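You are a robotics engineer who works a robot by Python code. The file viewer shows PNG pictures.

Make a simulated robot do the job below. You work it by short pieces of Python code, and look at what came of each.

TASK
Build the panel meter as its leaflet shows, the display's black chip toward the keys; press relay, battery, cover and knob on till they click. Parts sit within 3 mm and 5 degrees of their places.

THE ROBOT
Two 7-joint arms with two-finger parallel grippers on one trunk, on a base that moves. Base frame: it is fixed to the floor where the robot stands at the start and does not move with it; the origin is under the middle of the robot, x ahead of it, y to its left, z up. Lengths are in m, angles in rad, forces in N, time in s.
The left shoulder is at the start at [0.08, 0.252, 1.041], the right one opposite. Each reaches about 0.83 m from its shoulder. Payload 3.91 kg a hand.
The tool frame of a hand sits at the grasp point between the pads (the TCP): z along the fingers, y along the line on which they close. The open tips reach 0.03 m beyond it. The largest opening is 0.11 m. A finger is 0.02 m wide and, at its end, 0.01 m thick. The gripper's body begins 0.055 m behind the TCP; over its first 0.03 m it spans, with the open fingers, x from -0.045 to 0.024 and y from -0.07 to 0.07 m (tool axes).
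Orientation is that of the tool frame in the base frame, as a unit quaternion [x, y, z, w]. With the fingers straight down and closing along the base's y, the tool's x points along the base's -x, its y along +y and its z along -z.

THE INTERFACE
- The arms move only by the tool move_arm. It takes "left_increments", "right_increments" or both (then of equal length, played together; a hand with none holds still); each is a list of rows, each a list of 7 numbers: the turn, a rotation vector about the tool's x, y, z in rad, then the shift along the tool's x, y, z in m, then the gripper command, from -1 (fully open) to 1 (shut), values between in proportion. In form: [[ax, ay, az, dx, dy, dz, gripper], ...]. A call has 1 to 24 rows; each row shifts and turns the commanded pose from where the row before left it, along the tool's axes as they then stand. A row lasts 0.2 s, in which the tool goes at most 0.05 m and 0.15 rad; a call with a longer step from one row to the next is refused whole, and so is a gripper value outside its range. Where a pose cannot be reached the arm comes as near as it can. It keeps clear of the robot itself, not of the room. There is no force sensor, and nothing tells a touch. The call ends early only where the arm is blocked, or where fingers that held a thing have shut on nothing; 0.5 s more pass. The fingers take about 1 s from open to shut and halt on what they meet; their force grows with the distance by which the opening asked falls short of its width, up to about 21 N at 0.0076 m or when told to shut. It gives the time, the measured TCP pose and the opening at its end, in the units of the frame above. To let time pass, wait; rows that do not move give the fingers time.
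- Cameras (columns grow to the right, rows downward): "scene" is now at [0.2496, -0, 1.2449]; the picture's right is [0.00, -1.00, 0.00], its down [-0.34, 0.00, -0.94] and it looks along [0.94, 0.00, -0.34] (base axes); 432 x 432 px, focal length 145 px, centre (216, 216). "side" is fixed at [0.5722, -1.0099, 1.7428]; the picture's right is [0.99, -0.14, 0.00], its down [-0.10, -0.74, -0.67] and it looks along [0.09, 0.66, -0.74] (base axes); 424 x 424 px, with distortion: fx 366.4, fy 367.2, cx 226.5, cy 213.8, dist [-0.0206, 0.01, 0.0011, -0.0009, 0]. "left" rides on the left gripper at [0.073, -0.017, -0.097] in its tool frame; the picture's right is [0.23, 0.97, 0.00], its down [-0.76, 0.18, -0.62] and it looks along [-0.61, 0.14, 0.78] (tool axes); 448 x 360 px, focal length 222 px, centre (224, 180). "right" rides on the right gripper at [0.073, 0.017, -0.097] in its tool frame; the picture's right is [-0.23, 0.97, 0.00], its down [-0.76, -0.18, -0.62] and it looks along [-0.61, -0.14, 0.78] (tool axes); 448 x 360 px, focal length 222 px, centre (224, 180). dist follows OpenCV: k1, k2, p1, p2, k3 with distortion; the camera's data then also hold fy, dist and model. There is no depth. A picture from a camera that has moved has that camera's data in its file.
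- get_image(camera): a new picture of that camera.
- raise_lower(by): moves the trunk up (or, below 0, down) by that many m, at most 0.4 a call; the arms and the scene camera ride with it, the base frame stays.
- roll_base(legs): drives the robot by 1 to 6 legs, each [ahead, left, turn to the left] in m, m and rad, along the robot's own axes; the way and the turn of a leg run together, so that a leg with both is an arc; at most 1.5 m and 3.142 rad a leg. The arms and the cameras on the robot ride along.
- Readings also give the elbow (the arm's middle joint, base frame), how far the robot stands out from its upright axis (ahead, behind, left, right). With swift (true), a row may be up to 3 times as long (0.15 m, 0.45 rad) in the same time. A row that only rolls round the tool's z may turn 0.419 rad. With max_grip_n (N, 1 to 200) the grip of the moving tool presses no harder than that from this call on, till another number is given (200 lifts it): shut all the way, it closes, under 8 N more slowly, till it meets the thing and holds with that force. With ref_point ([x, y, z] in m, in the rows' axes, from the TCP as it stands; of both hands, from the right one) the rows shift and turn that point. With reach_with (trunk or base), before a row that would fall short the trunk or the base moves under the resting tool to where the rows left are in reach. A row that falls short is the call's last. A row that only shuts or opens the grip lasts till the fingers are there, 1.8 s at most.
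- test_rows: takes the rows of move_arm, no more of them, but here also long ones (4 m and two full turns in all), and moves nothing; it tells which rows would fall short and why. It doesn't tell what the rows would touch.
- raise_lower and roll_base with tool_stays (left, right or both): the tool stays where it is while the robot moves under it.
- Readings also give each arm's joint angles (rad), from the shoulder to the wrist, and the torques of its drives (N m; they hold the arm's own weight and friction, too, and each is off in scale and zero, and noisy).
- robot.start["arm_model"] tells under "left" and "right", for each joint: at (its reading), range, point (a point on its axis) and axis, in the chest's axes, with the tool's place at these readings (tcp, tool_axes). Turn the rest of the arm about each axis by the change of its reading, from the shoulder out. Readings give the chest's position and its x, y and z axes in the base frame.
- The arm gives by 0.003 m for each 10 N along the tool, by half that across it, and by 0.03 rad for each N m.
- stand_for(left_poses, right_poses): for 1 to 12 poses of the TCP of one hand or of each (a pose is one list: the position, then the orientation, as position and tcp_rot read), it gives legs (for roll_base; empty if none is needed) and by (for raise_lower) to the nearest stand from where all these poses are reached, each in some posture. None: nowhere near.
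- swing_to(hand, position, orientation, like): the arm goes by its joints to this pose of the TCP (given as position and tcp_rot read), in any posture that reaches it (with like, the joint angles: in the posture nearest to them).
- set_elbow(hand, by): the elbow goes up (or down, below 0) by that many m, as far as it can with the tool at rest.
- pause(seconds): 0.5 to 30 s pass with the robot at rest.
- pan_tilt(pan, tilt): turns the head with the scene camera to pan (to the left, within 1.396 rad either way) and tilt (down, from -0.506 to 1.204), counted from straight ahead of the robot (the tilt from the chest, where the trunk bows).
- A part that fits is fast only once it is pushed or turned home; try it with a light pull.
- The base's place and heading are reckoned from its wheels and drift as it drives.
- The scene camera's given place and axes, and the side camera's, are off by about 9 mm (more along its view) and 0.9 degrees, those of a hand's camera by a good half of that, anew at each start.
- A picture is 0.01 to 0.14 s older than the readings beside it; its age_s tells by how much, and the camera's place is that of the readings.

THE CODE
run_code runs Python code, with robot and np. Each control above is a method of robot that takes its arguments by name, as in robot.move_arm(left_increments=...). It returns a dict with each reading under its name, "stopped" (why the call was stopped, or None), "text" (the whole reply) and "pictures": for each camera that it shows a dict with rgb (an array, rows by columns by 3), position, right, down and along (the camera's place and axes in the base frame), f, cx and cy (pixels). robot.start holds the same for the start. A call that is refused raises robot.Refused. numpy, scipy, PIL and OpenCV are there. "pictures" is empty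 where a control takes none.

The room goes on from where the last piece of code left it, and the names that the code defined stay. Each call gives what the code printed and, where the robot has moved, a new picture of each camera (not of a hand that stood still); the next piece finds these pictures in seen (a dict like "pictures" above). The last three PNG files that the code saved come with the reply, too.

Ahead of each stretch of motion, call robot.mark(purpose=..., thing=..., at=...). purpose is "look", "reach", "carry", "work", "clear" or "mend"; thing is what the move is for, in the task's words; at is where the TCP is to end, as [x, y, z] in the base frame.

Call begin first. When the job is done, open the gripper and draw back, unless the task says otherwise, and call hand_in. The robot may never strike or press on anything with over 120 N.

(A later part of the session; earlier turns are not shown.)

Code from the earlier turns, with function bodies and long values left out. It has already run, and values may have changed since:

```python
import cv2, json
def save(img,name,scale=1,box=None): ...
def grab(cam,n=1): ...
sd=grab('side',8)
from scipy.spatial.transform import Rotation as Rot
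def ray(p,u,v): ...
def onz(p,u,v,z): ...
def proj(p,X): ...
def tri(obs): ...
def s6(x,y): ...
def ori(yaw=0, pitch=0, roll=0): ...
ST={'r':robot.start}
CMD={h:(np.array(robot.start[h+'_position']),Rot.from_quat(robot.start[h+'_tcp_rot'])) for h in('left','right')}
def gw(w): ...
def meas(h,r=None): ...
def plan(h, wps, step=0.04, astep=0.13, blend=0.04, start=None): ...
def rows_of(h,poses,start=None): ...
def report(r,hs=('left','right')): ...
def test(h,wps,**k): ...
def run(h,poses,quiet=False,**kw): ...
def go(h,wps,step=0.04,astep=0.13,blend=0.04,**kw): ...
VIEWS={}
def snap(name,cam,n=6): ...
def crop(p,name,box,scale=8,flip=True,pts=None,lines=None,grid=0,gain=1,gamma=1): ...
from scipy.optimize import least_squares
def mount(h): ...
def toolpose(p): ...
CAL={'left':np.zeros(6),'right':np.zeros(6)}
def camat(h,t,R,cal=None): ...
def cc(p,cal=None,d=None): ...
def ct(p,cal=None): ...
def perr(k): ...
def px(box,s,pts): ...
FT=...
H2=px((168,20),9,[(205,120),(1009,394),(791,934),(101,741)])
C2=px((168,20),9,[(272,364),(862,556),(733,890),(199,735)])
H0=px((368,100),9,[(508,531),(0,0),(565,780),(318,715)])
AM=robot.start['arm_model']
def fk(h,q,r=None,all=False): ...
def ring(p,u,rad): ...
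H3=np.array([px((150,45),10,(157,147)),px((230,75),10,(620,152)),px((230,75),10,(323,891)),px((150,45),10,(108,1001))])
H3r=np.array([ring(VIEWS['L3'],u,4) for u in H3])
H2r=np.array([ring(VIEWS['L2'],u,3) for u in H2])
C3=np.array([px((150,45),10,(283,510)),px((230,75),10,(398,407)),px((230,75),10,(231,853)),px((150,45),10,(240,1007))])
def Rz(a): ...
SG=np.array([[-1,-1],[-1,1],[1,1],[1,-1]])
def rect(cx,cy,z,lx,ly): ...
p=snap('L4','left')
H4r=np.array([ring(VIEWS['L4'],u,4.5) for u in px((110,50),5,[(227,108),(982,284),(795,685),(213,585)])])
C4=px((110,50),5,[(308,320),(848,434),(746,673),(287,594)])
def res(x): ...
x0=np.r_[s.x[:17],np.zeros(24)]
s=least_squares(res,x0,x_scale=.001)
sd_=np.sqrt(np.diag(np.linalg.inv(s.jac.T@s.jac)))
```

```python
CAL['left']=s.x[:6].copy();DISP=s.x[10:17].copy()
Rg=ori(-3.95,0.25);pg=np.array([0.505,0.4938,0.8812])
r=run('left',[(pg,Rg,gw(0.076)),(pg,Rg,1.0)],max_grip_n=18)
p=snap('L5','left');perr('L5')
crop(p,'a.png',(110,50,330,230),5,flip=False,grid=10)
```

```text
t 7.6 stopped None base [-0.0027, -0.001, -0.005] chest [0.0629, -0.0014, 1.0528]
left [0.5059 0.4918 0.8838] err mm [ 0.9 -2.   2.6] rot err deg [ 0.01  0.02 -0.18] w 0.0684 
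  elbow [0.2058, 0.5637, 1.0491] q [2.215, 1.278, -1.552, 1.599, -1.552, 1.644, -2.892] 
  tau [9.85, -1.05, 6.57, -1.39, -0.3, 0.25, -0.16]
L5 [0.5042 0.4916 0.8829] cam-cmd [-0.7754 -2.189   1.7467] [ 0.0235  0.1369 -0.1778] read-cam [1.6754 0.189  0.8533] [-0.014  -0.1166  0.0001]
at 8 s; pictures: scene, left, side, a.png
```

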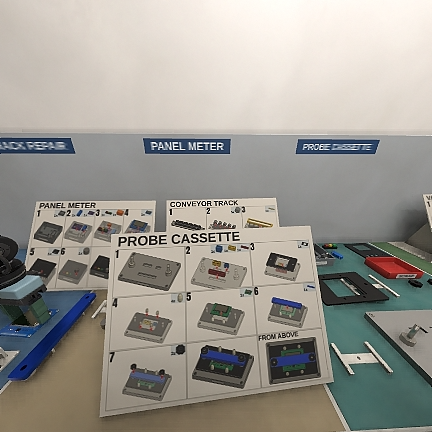

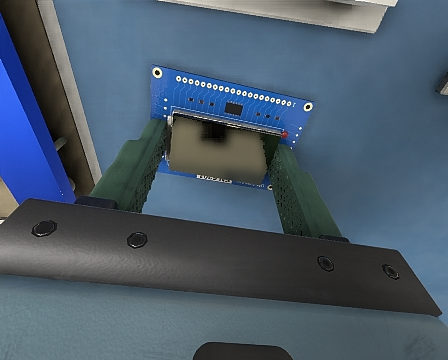

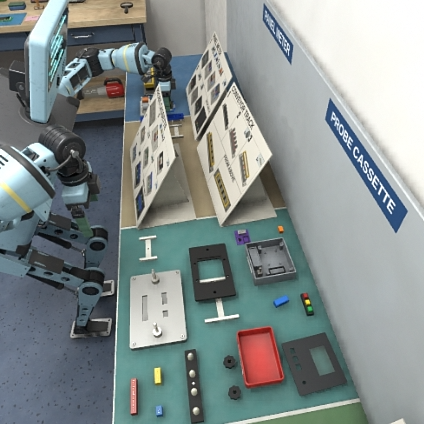

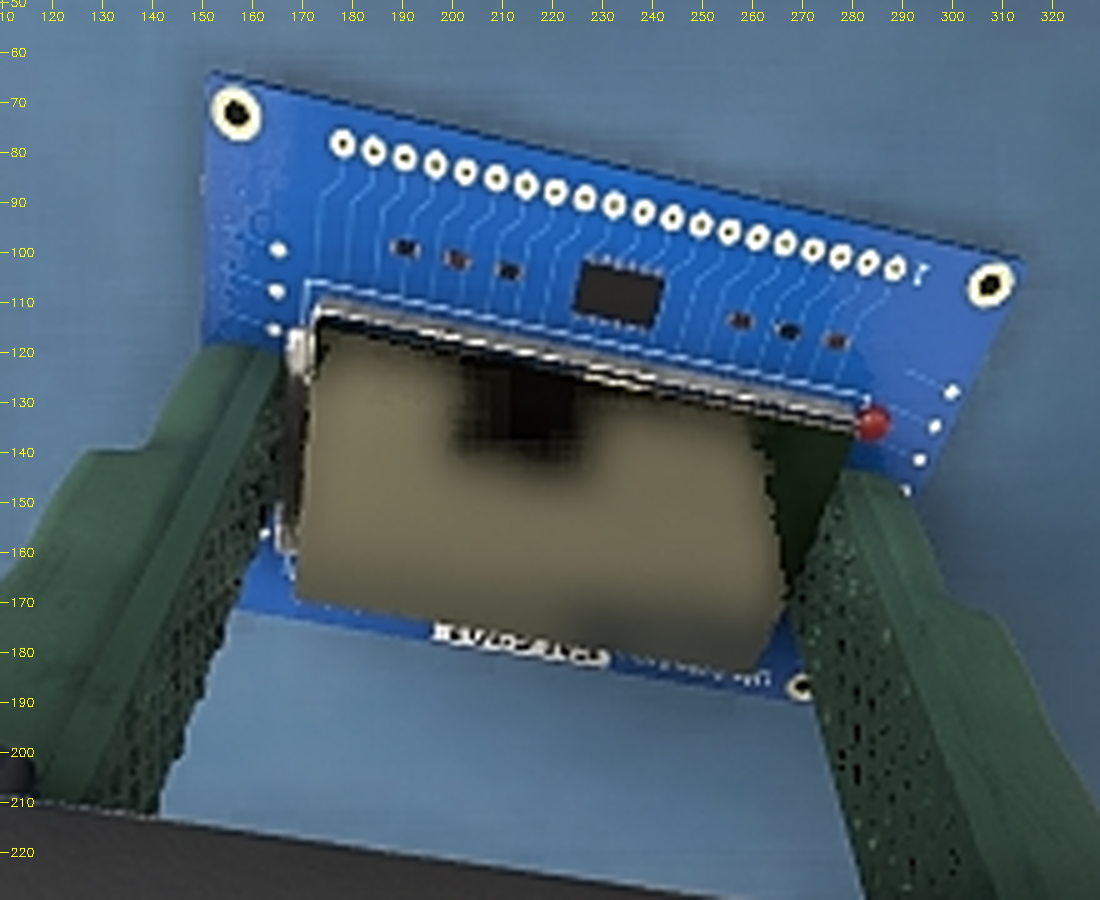

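```python
robot.mark(purpose='carry',thing='display',at=[0.28,0.42,1.2])
r=go('left',[((0.503,0.493,0.925),Rg)],step=0.015)
p=snap('L6','left');perr('L6')
for k in('L5','L6'):print([ring(VIEWS[k],u,4.5) for u in px((110,50),5,[(237,112),(989,284)])])
crop(p,'a.png',(110,50,330,230),5,flip=False,grid=10)
print(test('left',[((0.46,0.48,1.02),None),((0.28,0.42,1.2),None)]))
```

```text
t 8.7 stopped None base [-0.0027, -0.001, -0.005] chest [0.0635, -0.0005, 1.0528]
left [0.5023 0.4938 0.9248] err mm [-0.7  0.8 -0.2] rot err deg [-0.1   0.02 -0.18] w 0.0684 
  elbow [0.2089, 0.5619, 1.063] q [2.302, 1.271, -1.538, 1.585, -1.524, 1.74, -2.894] 
  tau [11.46, -3.13, 7.75, -0.7, -0.01, -0.03, -0.11]
L6 [0.5018 0.4928 0.9255] cam-cmd [-1.1989 -0.2432  0.4878] [ 0.0252  0.0284 -0.1444] read-cam [ 0.4989  1.0432 -0.6878] [-0.1301 -0.004  -0.0334]
[array([156.8308,  72.2695]), array([307.6463, 106.5029])]
[array([156.8434,  72.2601]), array([307.6949, 106.5113])]
left hand would fall short: row 5, 6, 7, 8, 9, 10 (row 5: joint 1, 6 at its end (1 is at the shoulder); short by 0.013 m and 0.0 rad; another posture of the arm reaches the last pose; with reach_with the robot looks for a place from which the rows are in reach)
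at 9 s; pictures: scene, left, side, a.png
```

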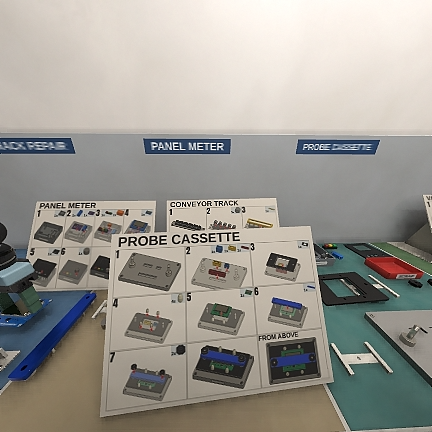

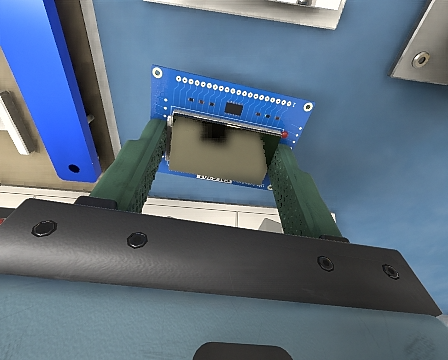

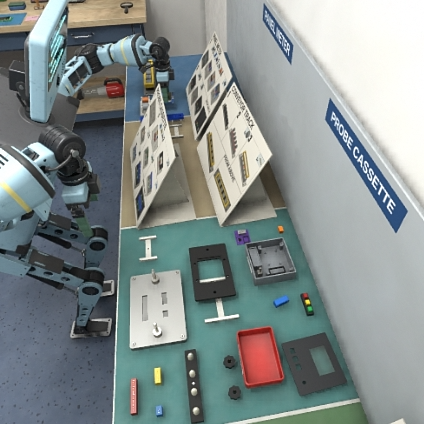

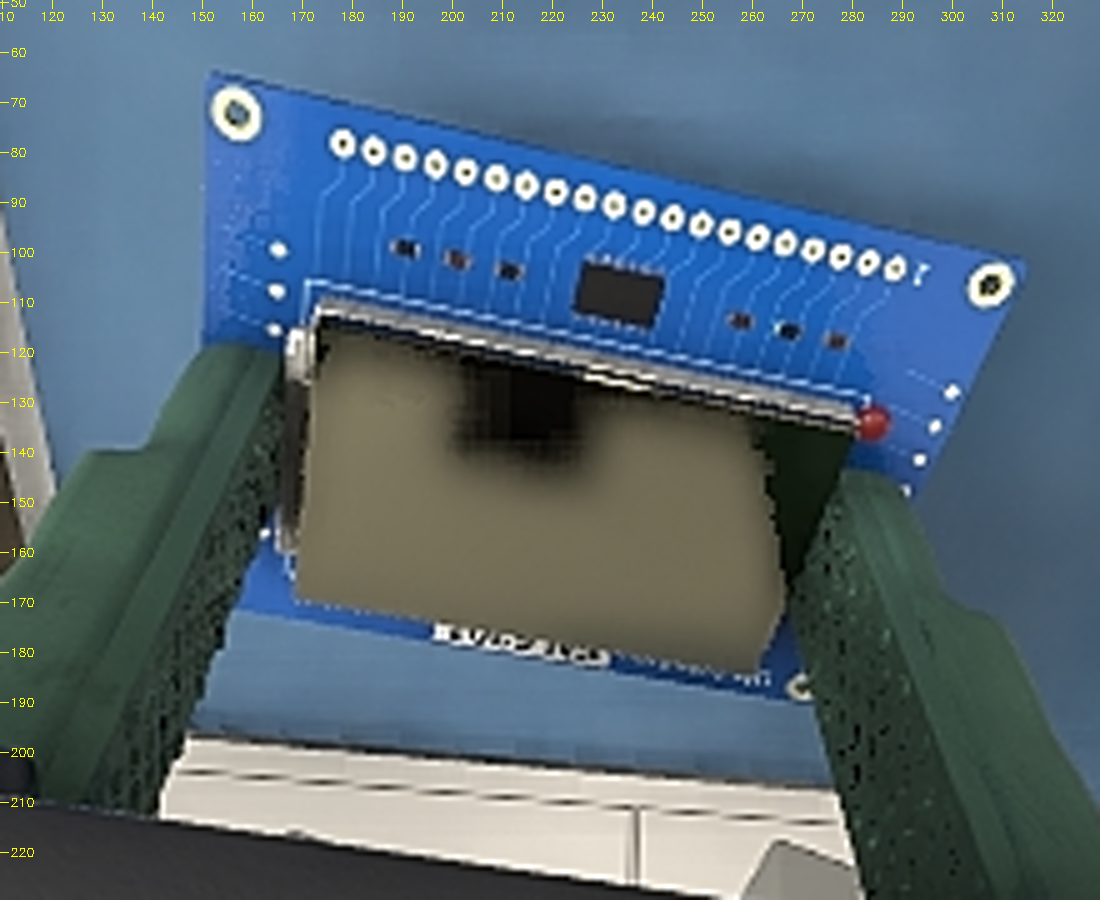

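```python
def onplane(p,u,v,ax,val):
    o,d=ray(p,u,v);return o+d*(val-o[ax])/d[ax]
print('knee front',onplane(sd,104,282,1,-0.15),onplane(sd,108,237,1,0.15))
print('chest front',onplane(sd,80,102,1,0.15),onplane(sd,74,126,1,0.15),'head',onplane(sd,48,120,1,-0.1))
for pos,pit,yaw in[((0.36,0.36,1.2),25,0),((0.34,0.30,1.2),20,0),((0.30,0.30,1.2),25,0),((0.30,0.36,1.2),35,0),((0.36,0.28,1.19),14,0),((0.30,0.25,1.19),15,0)]:
    print(pos,pit,test('left',[((0.49,0.47,1.02),ori(0,5)),(pos,ori(yaw,pit))]))
def pose(p,R): return [float(x) for x in np.r_[p,R.as_quat()]]
for b in[(0.17,-0.35),(0.2,-0.35),(0.2,-0.4),(0.22,-0.4)]:
    o=np.r_[b,0]
    print(b,robot.stand_for(right_poses=[pose(np.array(P_)-o,ori(3,pt)) for P_,pt in[((0.83,-0.304,0.88),15),((0.715,-0.317,0.88),0),((0.79,-0.39,0.89),0),((0.79,-0.39,0.95),0),((0.84,-0.566,0.88),15),((0.80,-0.72,0.88),0),((0.70,-0.32,0.98),0)]])['text'])
save(grab('side',6),'a.png',4,(0,0,300,260))
```

```text
knee front [ 0.1816 -0.15    0.4403] [0.1569 0.15   0.3661]
chest front [0.232  0.15   1.0821] [0.1851 0.15   0.9911] head [ 0.2072 -0.1     1.1783]
(0.36, 0.36, 1.2) 25 left hand would fall short: row 9 (row 9: joint 1, 6 at its end (1 is at the shoulder); short by 0.03 m and 0.035 rad; another posture of the arm reaches the last pose; with reach_with the robot looks for a place from which the rows are in reach)
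(0.34, 0.3, 1.2) 20 left hand would fall short: row 10 (row 10: joint 1, 6 at its end (1 is at the shoulder); short by 0.04 m and 0.035 rad; another posture of the arm reaches the last pose; with reach_with the robot looks for a place from which the rows are in reach)
(0.3, 0.3, 1.2) 25 left hand would fall short: row 10, 11 (row 10: joint 1, 6 at its end (1 is at the shoulder); short by 0.024 m and 0.017 rad; another posture of the arm reaches the last pose; with reach_with the robot looks for a place from which the rows are in reach)
(0.3, 0.36, 1.2) 35 left hand would fall short: row 10 (row 10: joint 1, 6 at its end (1 is at the shoulder); short by 0.04 m and 0.07 rad; another posture of the arm reaches the last pose; with reach_with the robot looks for a place from which the rows are in reach)
(0.36, 0.28, 1.19) 14 left hand would fall short: row 10 (row 10: joint 1, 6 at its end (1 is at the shoulder); short by 0.011 m and 0.0 rad; another posture of the arm reaches the last pose; with reach_with the robot looks for a place from which the rows are in reach)
(0.3, 0.25, 1.19) 15 left hand would fall short: row 11 (row 11: joint 1, 6 at its end (1 is at the shoulder); short by 0.021 m and 0.017 rad; another posture of the arm reaches the last pose; with reach_with the robot looks for a place from which the rows are in reach)
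(0.17, -0.35) legs: [[0.075, 0.075, 0.0]]
by: 0.0
(0.2, -0.35) legs: [[0.0, 0.0, 0.262]]
by: 0.0
(0.2, -0.4) legs: [[0.075, 0.075, 0.0]]
by: 0.0
(0.22, -0.4) legs: [[0.075, 0.075, 0.0]]
by: 0.0
at 9 s; pictures: scene, side, a.png
```

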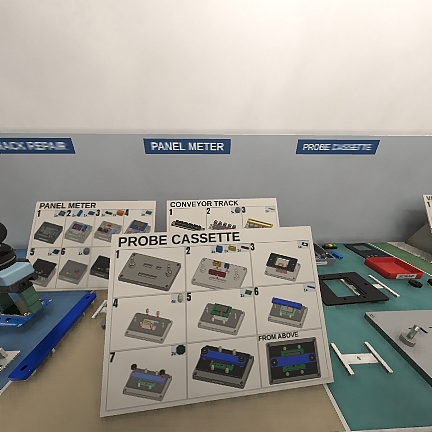

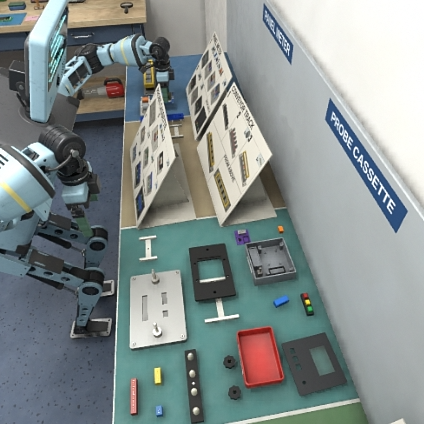

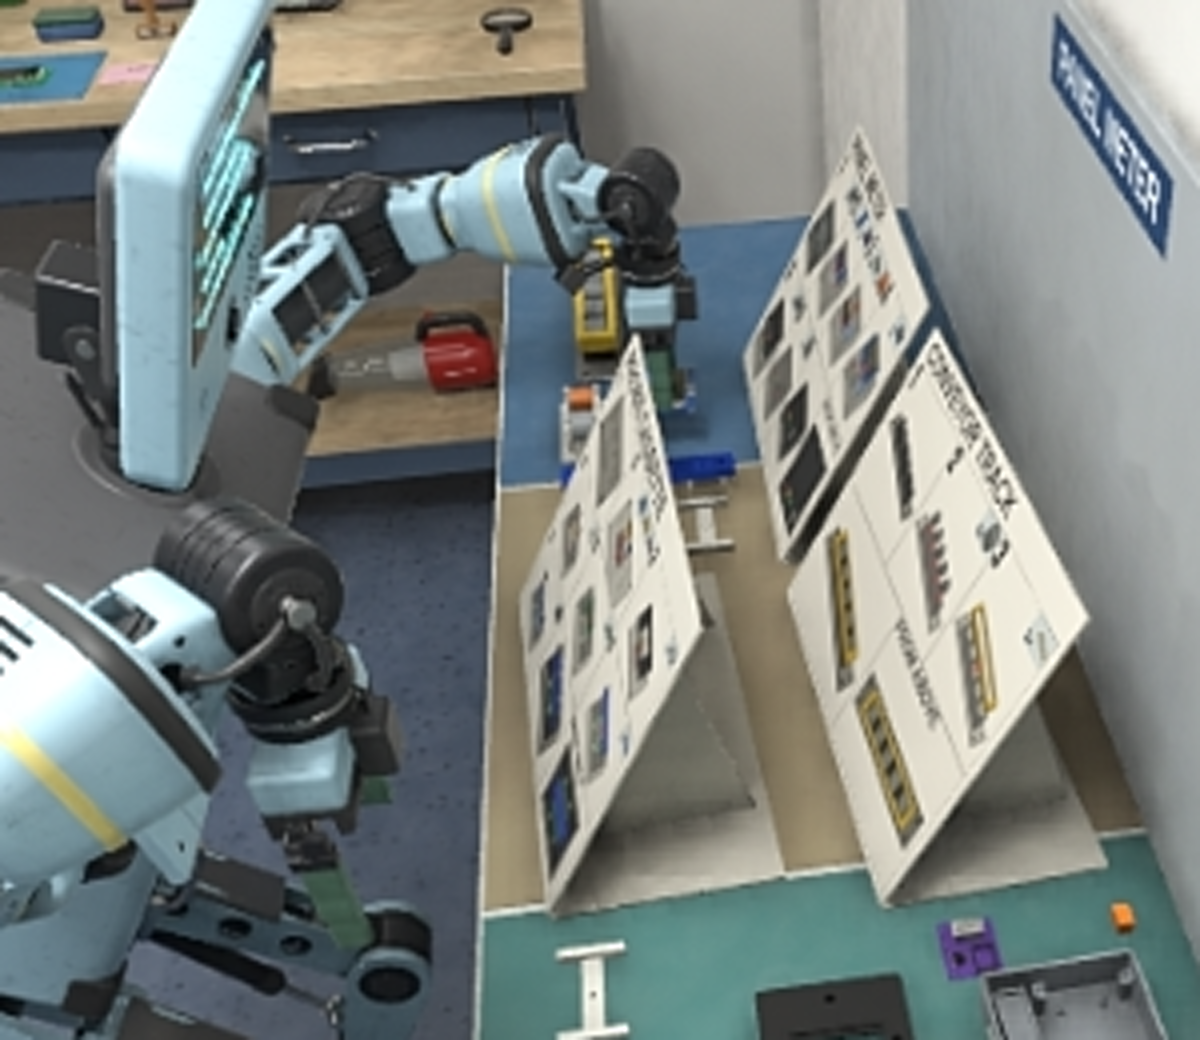

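```python
def rel(b,P_,R):
    # pose as it would lie relative to the robot's present stand if the robot stood at b
    b0=ST['r']['robot x, y, heading'];Z=Rot.from_euler('z',b0[2]-b[2])
    return Z.apply(np.array(P_)-[b[0],b[1],0])+[b0[0],b0[1],0],Z*R
def testat(h,b,L):
    ps=[rel(b,P_,R)+(0.,) for P_,R in L]
    return robot.test_rows(**{h+'_increments':rows_of(h,ps)})['text']
L=[(P_,ori(3,pt)) for P_,pt in[((0.70,-0.45,0.99),0),((0.715,-0.317,0.96),0),((0.715,-0.317,0.88),0),((0.715,-0.317,0.94),0),((0.79,-0.40,0.94),0),((0.79,-0.40,0.89),0),((0.79,-0.40,0.94),0),((0.78,-0.55,0.88),0),((0.84,-0.566,0.88),15),((0.73,-0.4,0.93),15),((0.83,-0.304,0.93),15),((0.83,-0.304,0.88),15),((0.80,-0.72,0.93),0)]]
for b in[(0.16,-0.44,0.436),(0.17,-0.42,0.35),(0.16,-0.48,0.436),(0.14,-0.44,0.436)]:
    print(b,testat('right',b,L))
for pos,yaw in[((0.36,0.48,1.0),10),((0.34,0.48,0.98),15),((0.34,0.48,0.96),15)]:
    print(test('left',[((0.48,0.49,0.97),ori(0,0)),(pos,ori(yaw,0))]))
```

```text
(0.16, -0.44, 0.436) right hand would fall short: row 2, 3, 4, 5, 11, 12, 13 (row 2: joint 2 at its end (1 is at the shoulder); short by 0.033 m and 0.0 rad; another posture of the arm reaches the last pose; with reach_with the robot looks for a place from which the rows are in reach)
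(0.17, -0.42, 0.35) right hand would fall short: row 2, 3, 4, 5, 11, 12, 13 (row 2: joint 2 at its end (1 is at the shoulder); short by 0.057 m and 0.0 rad; another posture of the arm reaches the last pose; with reach_with the robot looks for a place from which the rows are in reach)
(0.16, -0.48, 0.436) right hand would fall short: row 2, 3, 4, 5, 6, 7, 11, 12, 13 (row 2: joint 2 at its end (1 is at the shoulder); short by 0.075 m and 0.0 rad; another posture of the arm reaches the last pose; with reach_with the robot looks for a place from which the rows are in reach)
(0.14, -0.44, 0.436) right hand would fall short: row 2, 3, 4, 5, 11, 12, 13 (row 2: joint 2 at its end (1 is at the shoulder); short by 0.037 m and 0.0 rad; another posture of the arm reaches the last pose; with reach_with the robot looks for a place from which the rows are in reach)
every row is in reach
every row is in reach
every row is in reach
at 9 s; pictures: scene, side
```

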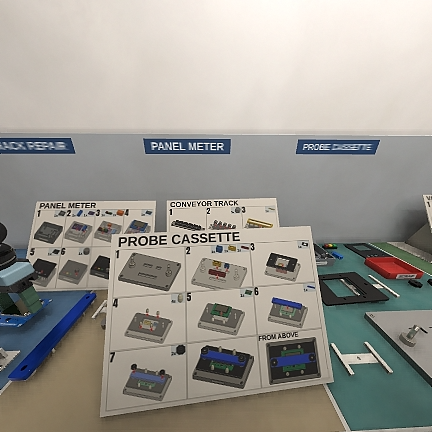

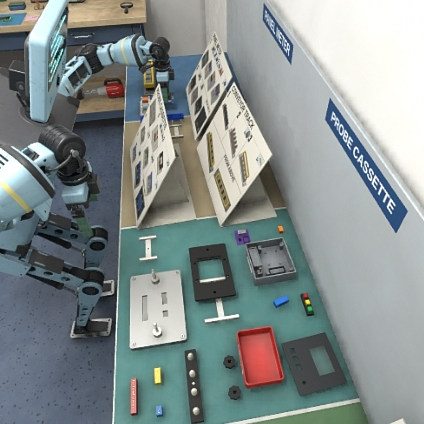

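```python
def ik(h,P_,R,q0,ez=None,w=0.01):
    rg=np.array(AM[h]['range'])
    def f(q):
        T,RR,pts=fk(h,q,all=True)
        o=[(T-P_)*10,(RR*R.inv()).as_rotvec()*2,(q-q0)*w]
        if ez is not None:o.append([(pts[3][2]-ez)*1.])
        return np.concatenate(o)
    s=least_squares(f,np.clip(q0,rg[:,0]+1e-3,rg[:,1]-1e-3),bounds=(rg[:,0],rg[:,1]));return s.x,np.linalg.norm(s.fun[:3])/10
def unrel(b,P_):
    b0=ST['r']['robot x, y, heading'];Z=Rot.from_euler('z',b[2]-b0[2])
    return Z.apply(np.array(P_)-[b0[0],b0[1],0])+[b[0],b[1],0]
for b in[(0.16,-0.42,0.436)]:
    q=np.array([2.3,0.4,-1.5,1.4,1.6,-1.7,0.5]);Qs=[]
    for P_,R in L:
        q,e=ik('right',*rel(b,P_,R),q,ez=1.10);Qs.append(q)
        print(P_,q.round(2),round(e,4),unrel(b,fk('right',q,all=True)[2][3]).round(3))
q0=np.array(ST['r']['right_joint angles'])
for s_ in np.linspace(0,1,9):
    T,RR,pts=fk('right',q0+(Qs[0]-q0)*s_,all=True);print(unrel(b,T).round(3),RR.apply([0,0,1]).round(2),unrel(b,pts[3]).round(3))
```

```text
(0.7, -0.45, 0.99) [ 2.4   0.92 -1.45  1.92  1.82 -1.81  1.43] 0.0 [ 0.644 -0.743  1.1  ]
(0.715, -0.317, 0.96) [ 2.34  0.54 -1.51  1.61  1.74 -1.72  1.47] 0.0 [ 0.671 -0.618  1.1  ]
(0.715, -0.317, 0.88) [ 2.37  0.55 -1.78  1.66  1.75 -1.46  1.47] 0.0 [ 0.671 -0.621  1.1  ]
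(0.715, -0.317, 0.94) [ 2.35  0.55 -1.58  1.63  1.74 -1.65  1.47] 0.0 [ 0.671 -0.621  1.1  ]
(0.79, -0.4, 0.94) [ 2.38  0.73 -1.65  1.53  1.74 -1.65  1.19] 0.0 [ 0.664 -0.68   1.1  ]
(0.79, -0.4, 0.89) [ 2.4   0.73 -1.82  1.56  1.76 -1.49  1.19] 0.0 [ 0.664 -0.681  1.1  ]
(0.79, -0.4, 0.94) [ 2.38  0.73 -1.65  1.53  1.74 -1.65  1.19] 0.0 [ 0.664 -0.68   1.1  ]
(0.78, -0.55, 0.88) [ 2.58  1.12 -2.03  1.81  1.73 -1.46  1.02] 0.0 [ 0.609 -0.805  1.099]
(0.84, -0.566, 0.88) [ 2.61  1.14 -2.1   1.77  1.51 -1.29  1.01] 0.0 [ 0.604 -0.812  1.1  ]
(0.73, -0.4, 0.93) [ 2.4   0.82 -1.66  1.97  1.5  -1.58  1.53] 0.0 [ 0.656 -0.71   1.1  ]
(0.83, -0.304, 0.93) [ 2.35  0.47 -1.68  1.34  1.5  -1.51  1.25] 0.0 [ 0.671 -0.595  1.1  ]
(0.83, -0.304, 0.88) [ 2.37  0.46 -1.86  1.36  1.55 -1.35  1.29] 0.0 [ 0.671 -0.593  1.1  ]
(0.8, -0.72, 0.93) [ 2.97  1.42 -2.25  1.66  1.69 -1.69  0.59] 0.0002 [ 0.539 -0.879  1.081]
[ 0.597 -0.606  1.096] [ 0. -0. -1.] [ 0.465 -0.874  1.21 ]
[ 0.617 -0.634  1.079] [ 0.04  0.12 -0.99] [ 0.461 -0.9    1.162]
[ 0.636 -0.644  1.054] [ 0.06  0.23 -0.97] [ 0.472 -0.912  1.113]
[ 0.654 -0.634  1.028] [ 0.05  0.32 -0.95] [ 0.495 -0.908  1.07 ]
[ 0.67  -0.607  1.005] [ 0.02  0.37 -0.93] [ 0.528 -0.89   1.041]
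[ 0.683 -0.567  0.991] [-0.01  0.37 -0.93] [ 0.565 -0.861  1.028]
[ 0.69  -0.523  0.984] [-0.04  0.3  -0.95] [ 0.601 -0.824  1.035]
[ 0.695 -0.482  0.984] [-0.04  0.18 -0.98] [ 0.629 -0.783  1.06 ]
[ 0.7  -0.45  0.99] [-0.  0. -1.] [ 0.644 -0.743  1.1  ]
at 9 s; pictures: none, as the robot has not moved
```

```python
robot.mark(purpose='carry',thing='display',at=[0.283,0.167,1.0])
r=go('left',[((0.48,0.49,0.98),ori(0,0)),((0.36,0.48,1.0),ori(10,0))],step=0.035,blend=0.06)
snap('L7','left')
def rebase(r):
    # carry the commanded poses along with the base
    b0=ST['r']['robot x, y, heading'];b=r['robot x, y, heading'];Z=Rot.from_euler('z',b[2]-b0[2])
    for h in CMD: CMD[h]=(Z.apply(CMD[h][0]-[b0[0],b0[1],0])+[b[0],b[1],0],Z*CMD[h][1])
    ST['r']=r;report(r)
r=robot.roll_base(legs=[[0.069,-0.448,0.441]]);rebase(r)
robot.mark(purpose='look',thing='housing and parts',at=[float(x) for x in r['right_position']])
r=robot.pan_tilt(pan=-0.55,tilt=0.75);ST['r']=r
s4=snap('S4','scene');snap('D4','side');snap('R1','right');snap('L8','left')
save(s4,'a.png',2.5)
```

```text
t 10.3 stopped None base [-0.0027, -0.001, -0.005] chest [0.0635, -0.0004, 1.0527]
left [0.3621 0.478  1.0028] err mm [ 2.1 -2.   2.8] rot err deg [ 0.1   0.12 -0.13] w 0.0684 
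  elbow [0.1054, 0.5848, 1.059] q [2.419, 1.571, -1.347, 2.025, -1.342, 2.009, -2.464] 
  tau [5.74, -4.3, 6.67, -1.63, 0.05, 0.15, -0.01]
t 14.9 stopped None base [0.164, -0.426, 0.447] chest [0.2216, -0.3958, 1.0532]
left [0.2839 0.1636 1.0015] err mm [ 3.7082 -1.5106  1.5   ] rot err deg [-0.07  0.22 -0.37] w 0.0684 
  elbow [0.0099, 0.1497, 1.0554] q [2.419, 1.569, -1.347, 2.023, -1.344, 2.009, -2.466] 
  tau [6.21, -4.46, 6.65, -1.51, 0.02, 0.04, -0.06]
right [ 0.6005 -0.6073  1.0965] err mm [-3.1031 -1.4412  1.3   ] rot err deg [ 0.    0.   -0.47] w 0.11 
  elbow [0.469, -0.8804, 1.2084] q [0.752, 2.053, 0.45, 2.169, 2.328, -1.752, 0.745] 
  tau [5.97, 11.12, 5.34, -4.43, 0.07, 0.09, 0.19]
at 16 s; pictures: scene, right, left, side, a.png
```

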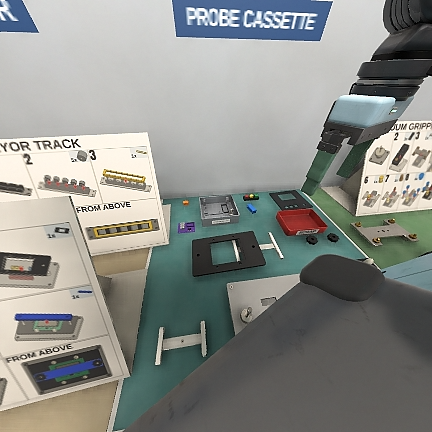

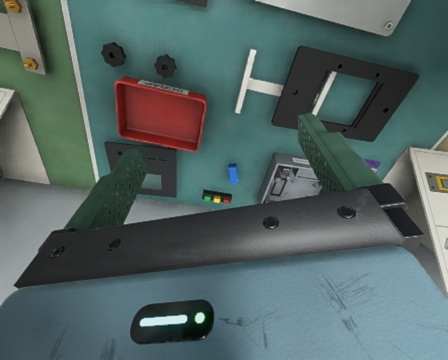

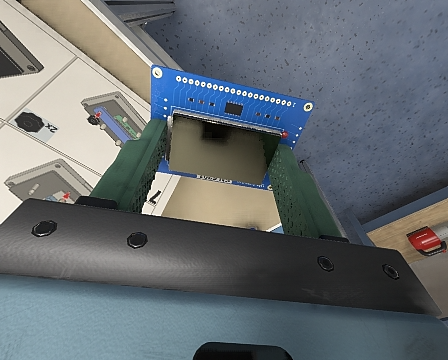

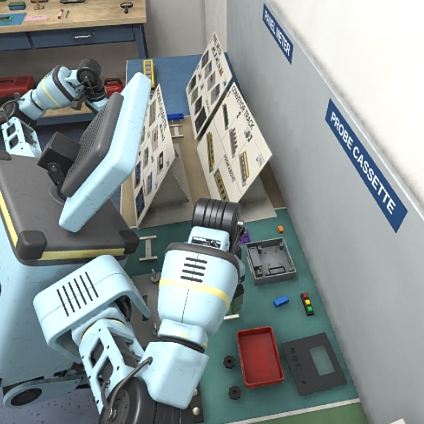

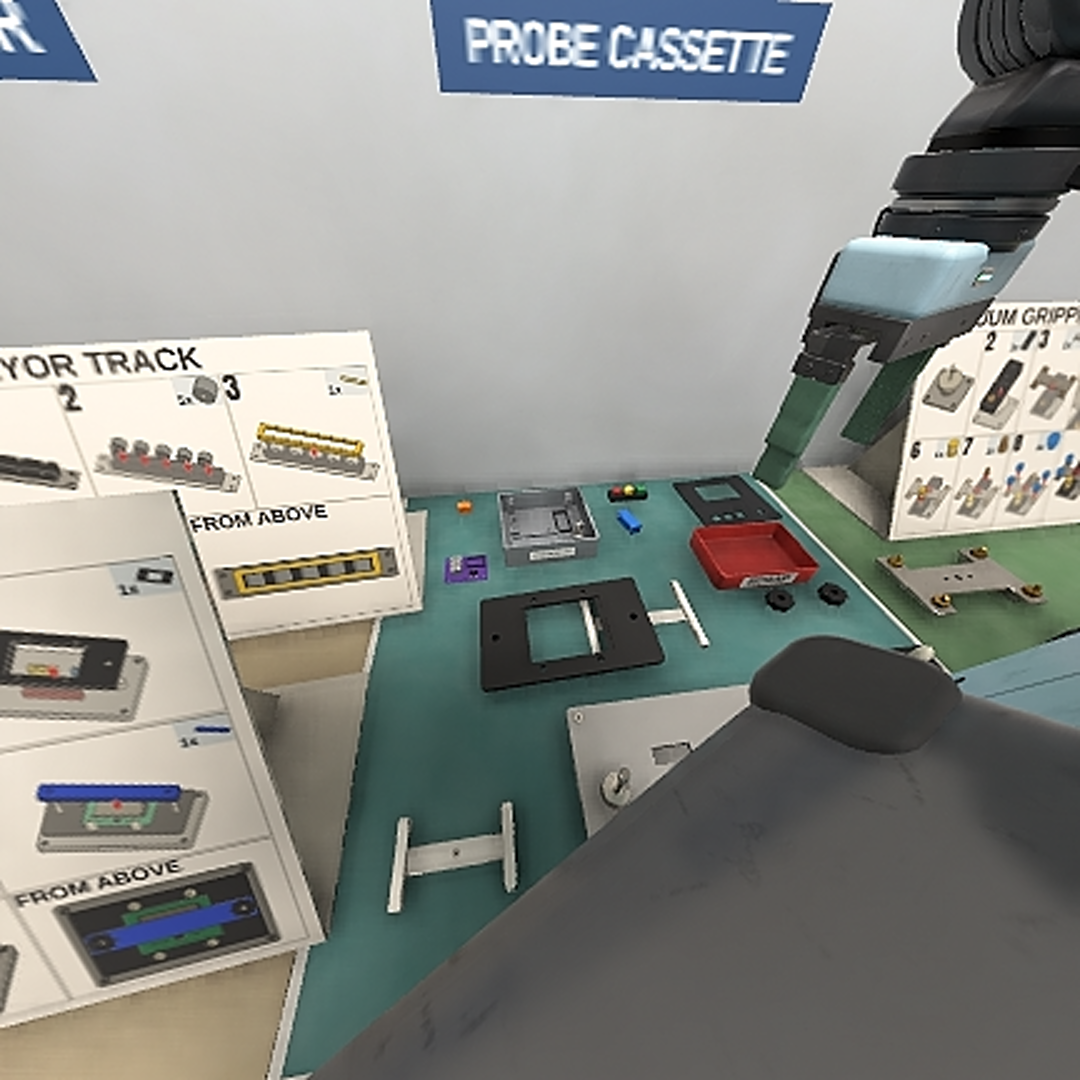

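```python
def est(h,p=None):
    p=p or grab(h);p['cam']=h;t,R=toolpose(p);t2,R2=meas(h)
    return (t*.6+t2*.4),Rot.concatenate([R,R2]).mean([.7,.3])
for h in CMD: CMD[h]=est(h)
for n,u,v,z in[('board',465/2.5,568/2.5,.853),('relay',463/2.5,506/2.5,.858),('hFL',503/2.5,551/2.5,.885),('hFR',598/2.5,543/2.5,.885),('batt',628/2.5,519/2.5,.86)]:print(n,onz(s4,u,v,z))
q=cc('R1');print(onz(q,233.5,175,.86),onz(q,273,153,.885),onz(q,217,199,.86))
Pt,Rt=np.array([0.735,-0.425,0.975]),ori(3,0)
qq,e=ik('right',Pt,Rt,Qs[0],ez=1.11);print(qq,e)
q0=np.array(ST['r']['right_joint angles'])
print(min(fk('right',q0+(qq-q0)*s_)[0][2] for s_ in np.linspace(0,1,20)))
robot.mark(purpose='reach',thing='board',at=[0.715,-0.31,0.885])
r=robot.swing_to(hand='right',position=[float(x) for x in Pt],orientation=[float(x) for x in Rt.as_quat()],like=[float(x) for x in qq])
ST['r']=r;CMD['right']=(Pt,Rt);report(r,('right',))
p=snap('R2','right');perr('R2');snap('S5','scene');snap('D5','side')
crop(p,'a.png',(0,0,448,240),3,flip=False,grid=20)
```

```text
board [ 0.7166 -0.3059  0.853 ]
relay [ 0.8443 -0.2977  0.858 ]
hFL [ 0.7106 -0.3578  0.885 ]
hFR [ 0.7125 -0.4794  0.885 ]
batt [ 0.7842 -0.5438  0.86  ]
[ 0.7694 -0.5523  0.86  ] [ 0.694  -0.5064  0.885 ] [ 0.8369 -0.5705  0.86  ]
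[ 2.4345  0.8332 -1.5758  1.7757  1.7979 -1.7291  1.3532] 1.111758347716087e-06
0.9677617177565084
t 20.6 stopped None base [0.1641, -0.4262, 0.447] chest [0.2219, -0.3962, 1.0537]
right [ 0.7349 -0.4247  0.9757] err mm [-0.1  0.3  0.7] rot err deg [-0.    0.11  0.09] w 0.11 
  elbow [0.6594, -0.7172, 1.1028] q [2.386, 0.833, -1.513, 1.768, 1.775, -1.765, 1.351] 
  tau [16.83, -0.7, 8.02, -1.13, 0.07, 0.2, 0.21]
R2 [ 0.7357 -0.4254  0.9753] cam-cmd [ 0.7028 -0.3894  0.2979] [-0.1051  0.2539  0.1907] read-cam [-0.8028  0.6894  0.4021] [ 0.1021 -0.1393 -0.0976]
at 21 s; pictures: scene, right, side, a.png
```

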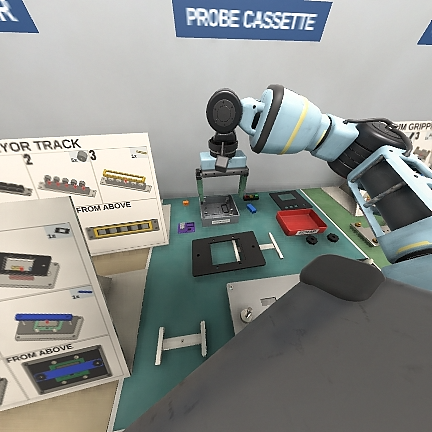

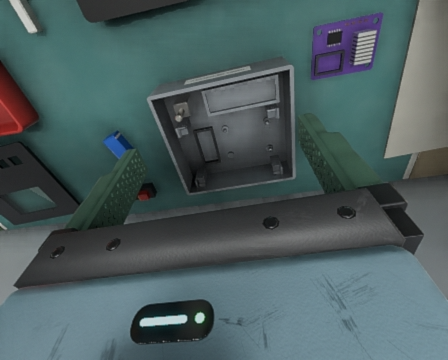

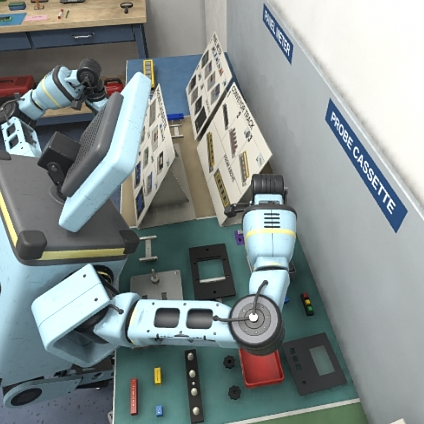

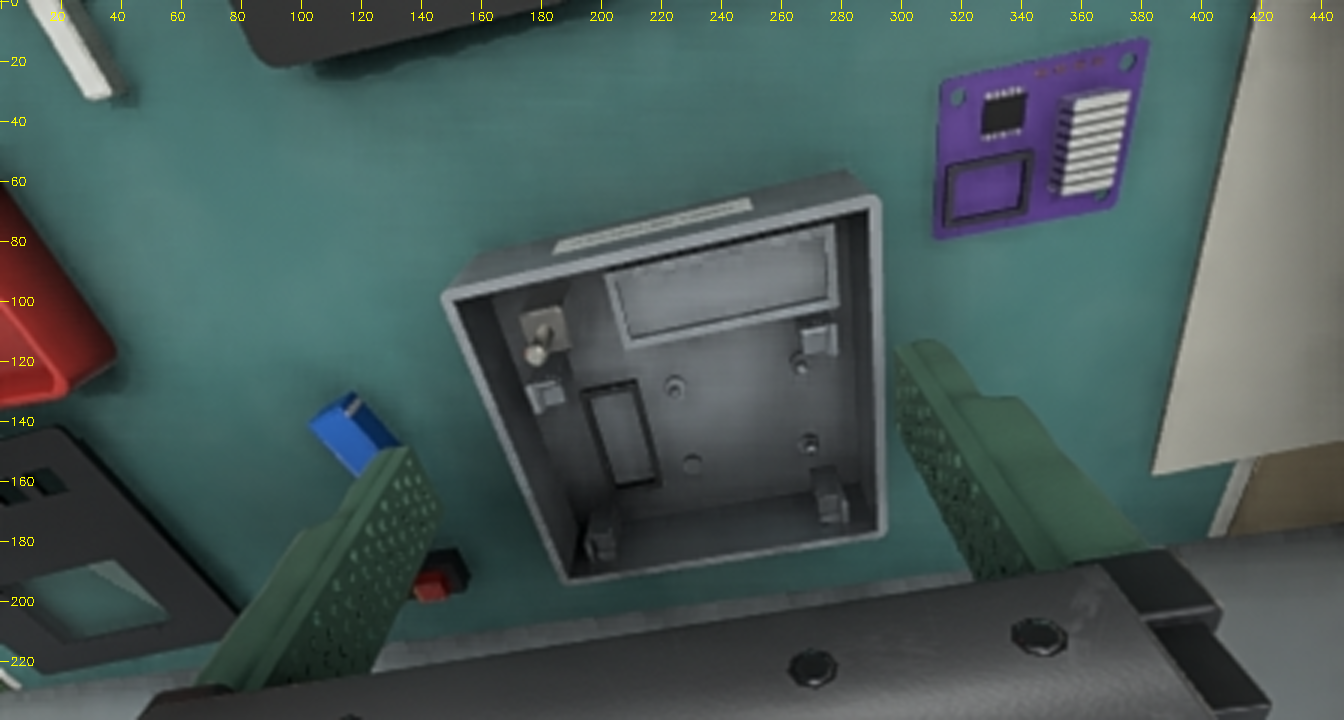

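```python
crop(p,'a.png',(140,50,305,200),7,flip=False,grid=10,gamma=0.7)
crop(p,'b.png',(300,5,390,90),12,flip=False,grid=10,gamma=0.8)
v=VIEWS['R0']
a=np.concatenate([v['rgb'][100:245,60:160],v['rgb'][100:245,285:385]],1)
crop({'rgb':a},'c.png',(0,0,200,145),7,flip=False,gamma=0.6)
```

```text
at 21 s; pictures: a.png, b.png, c.png
```

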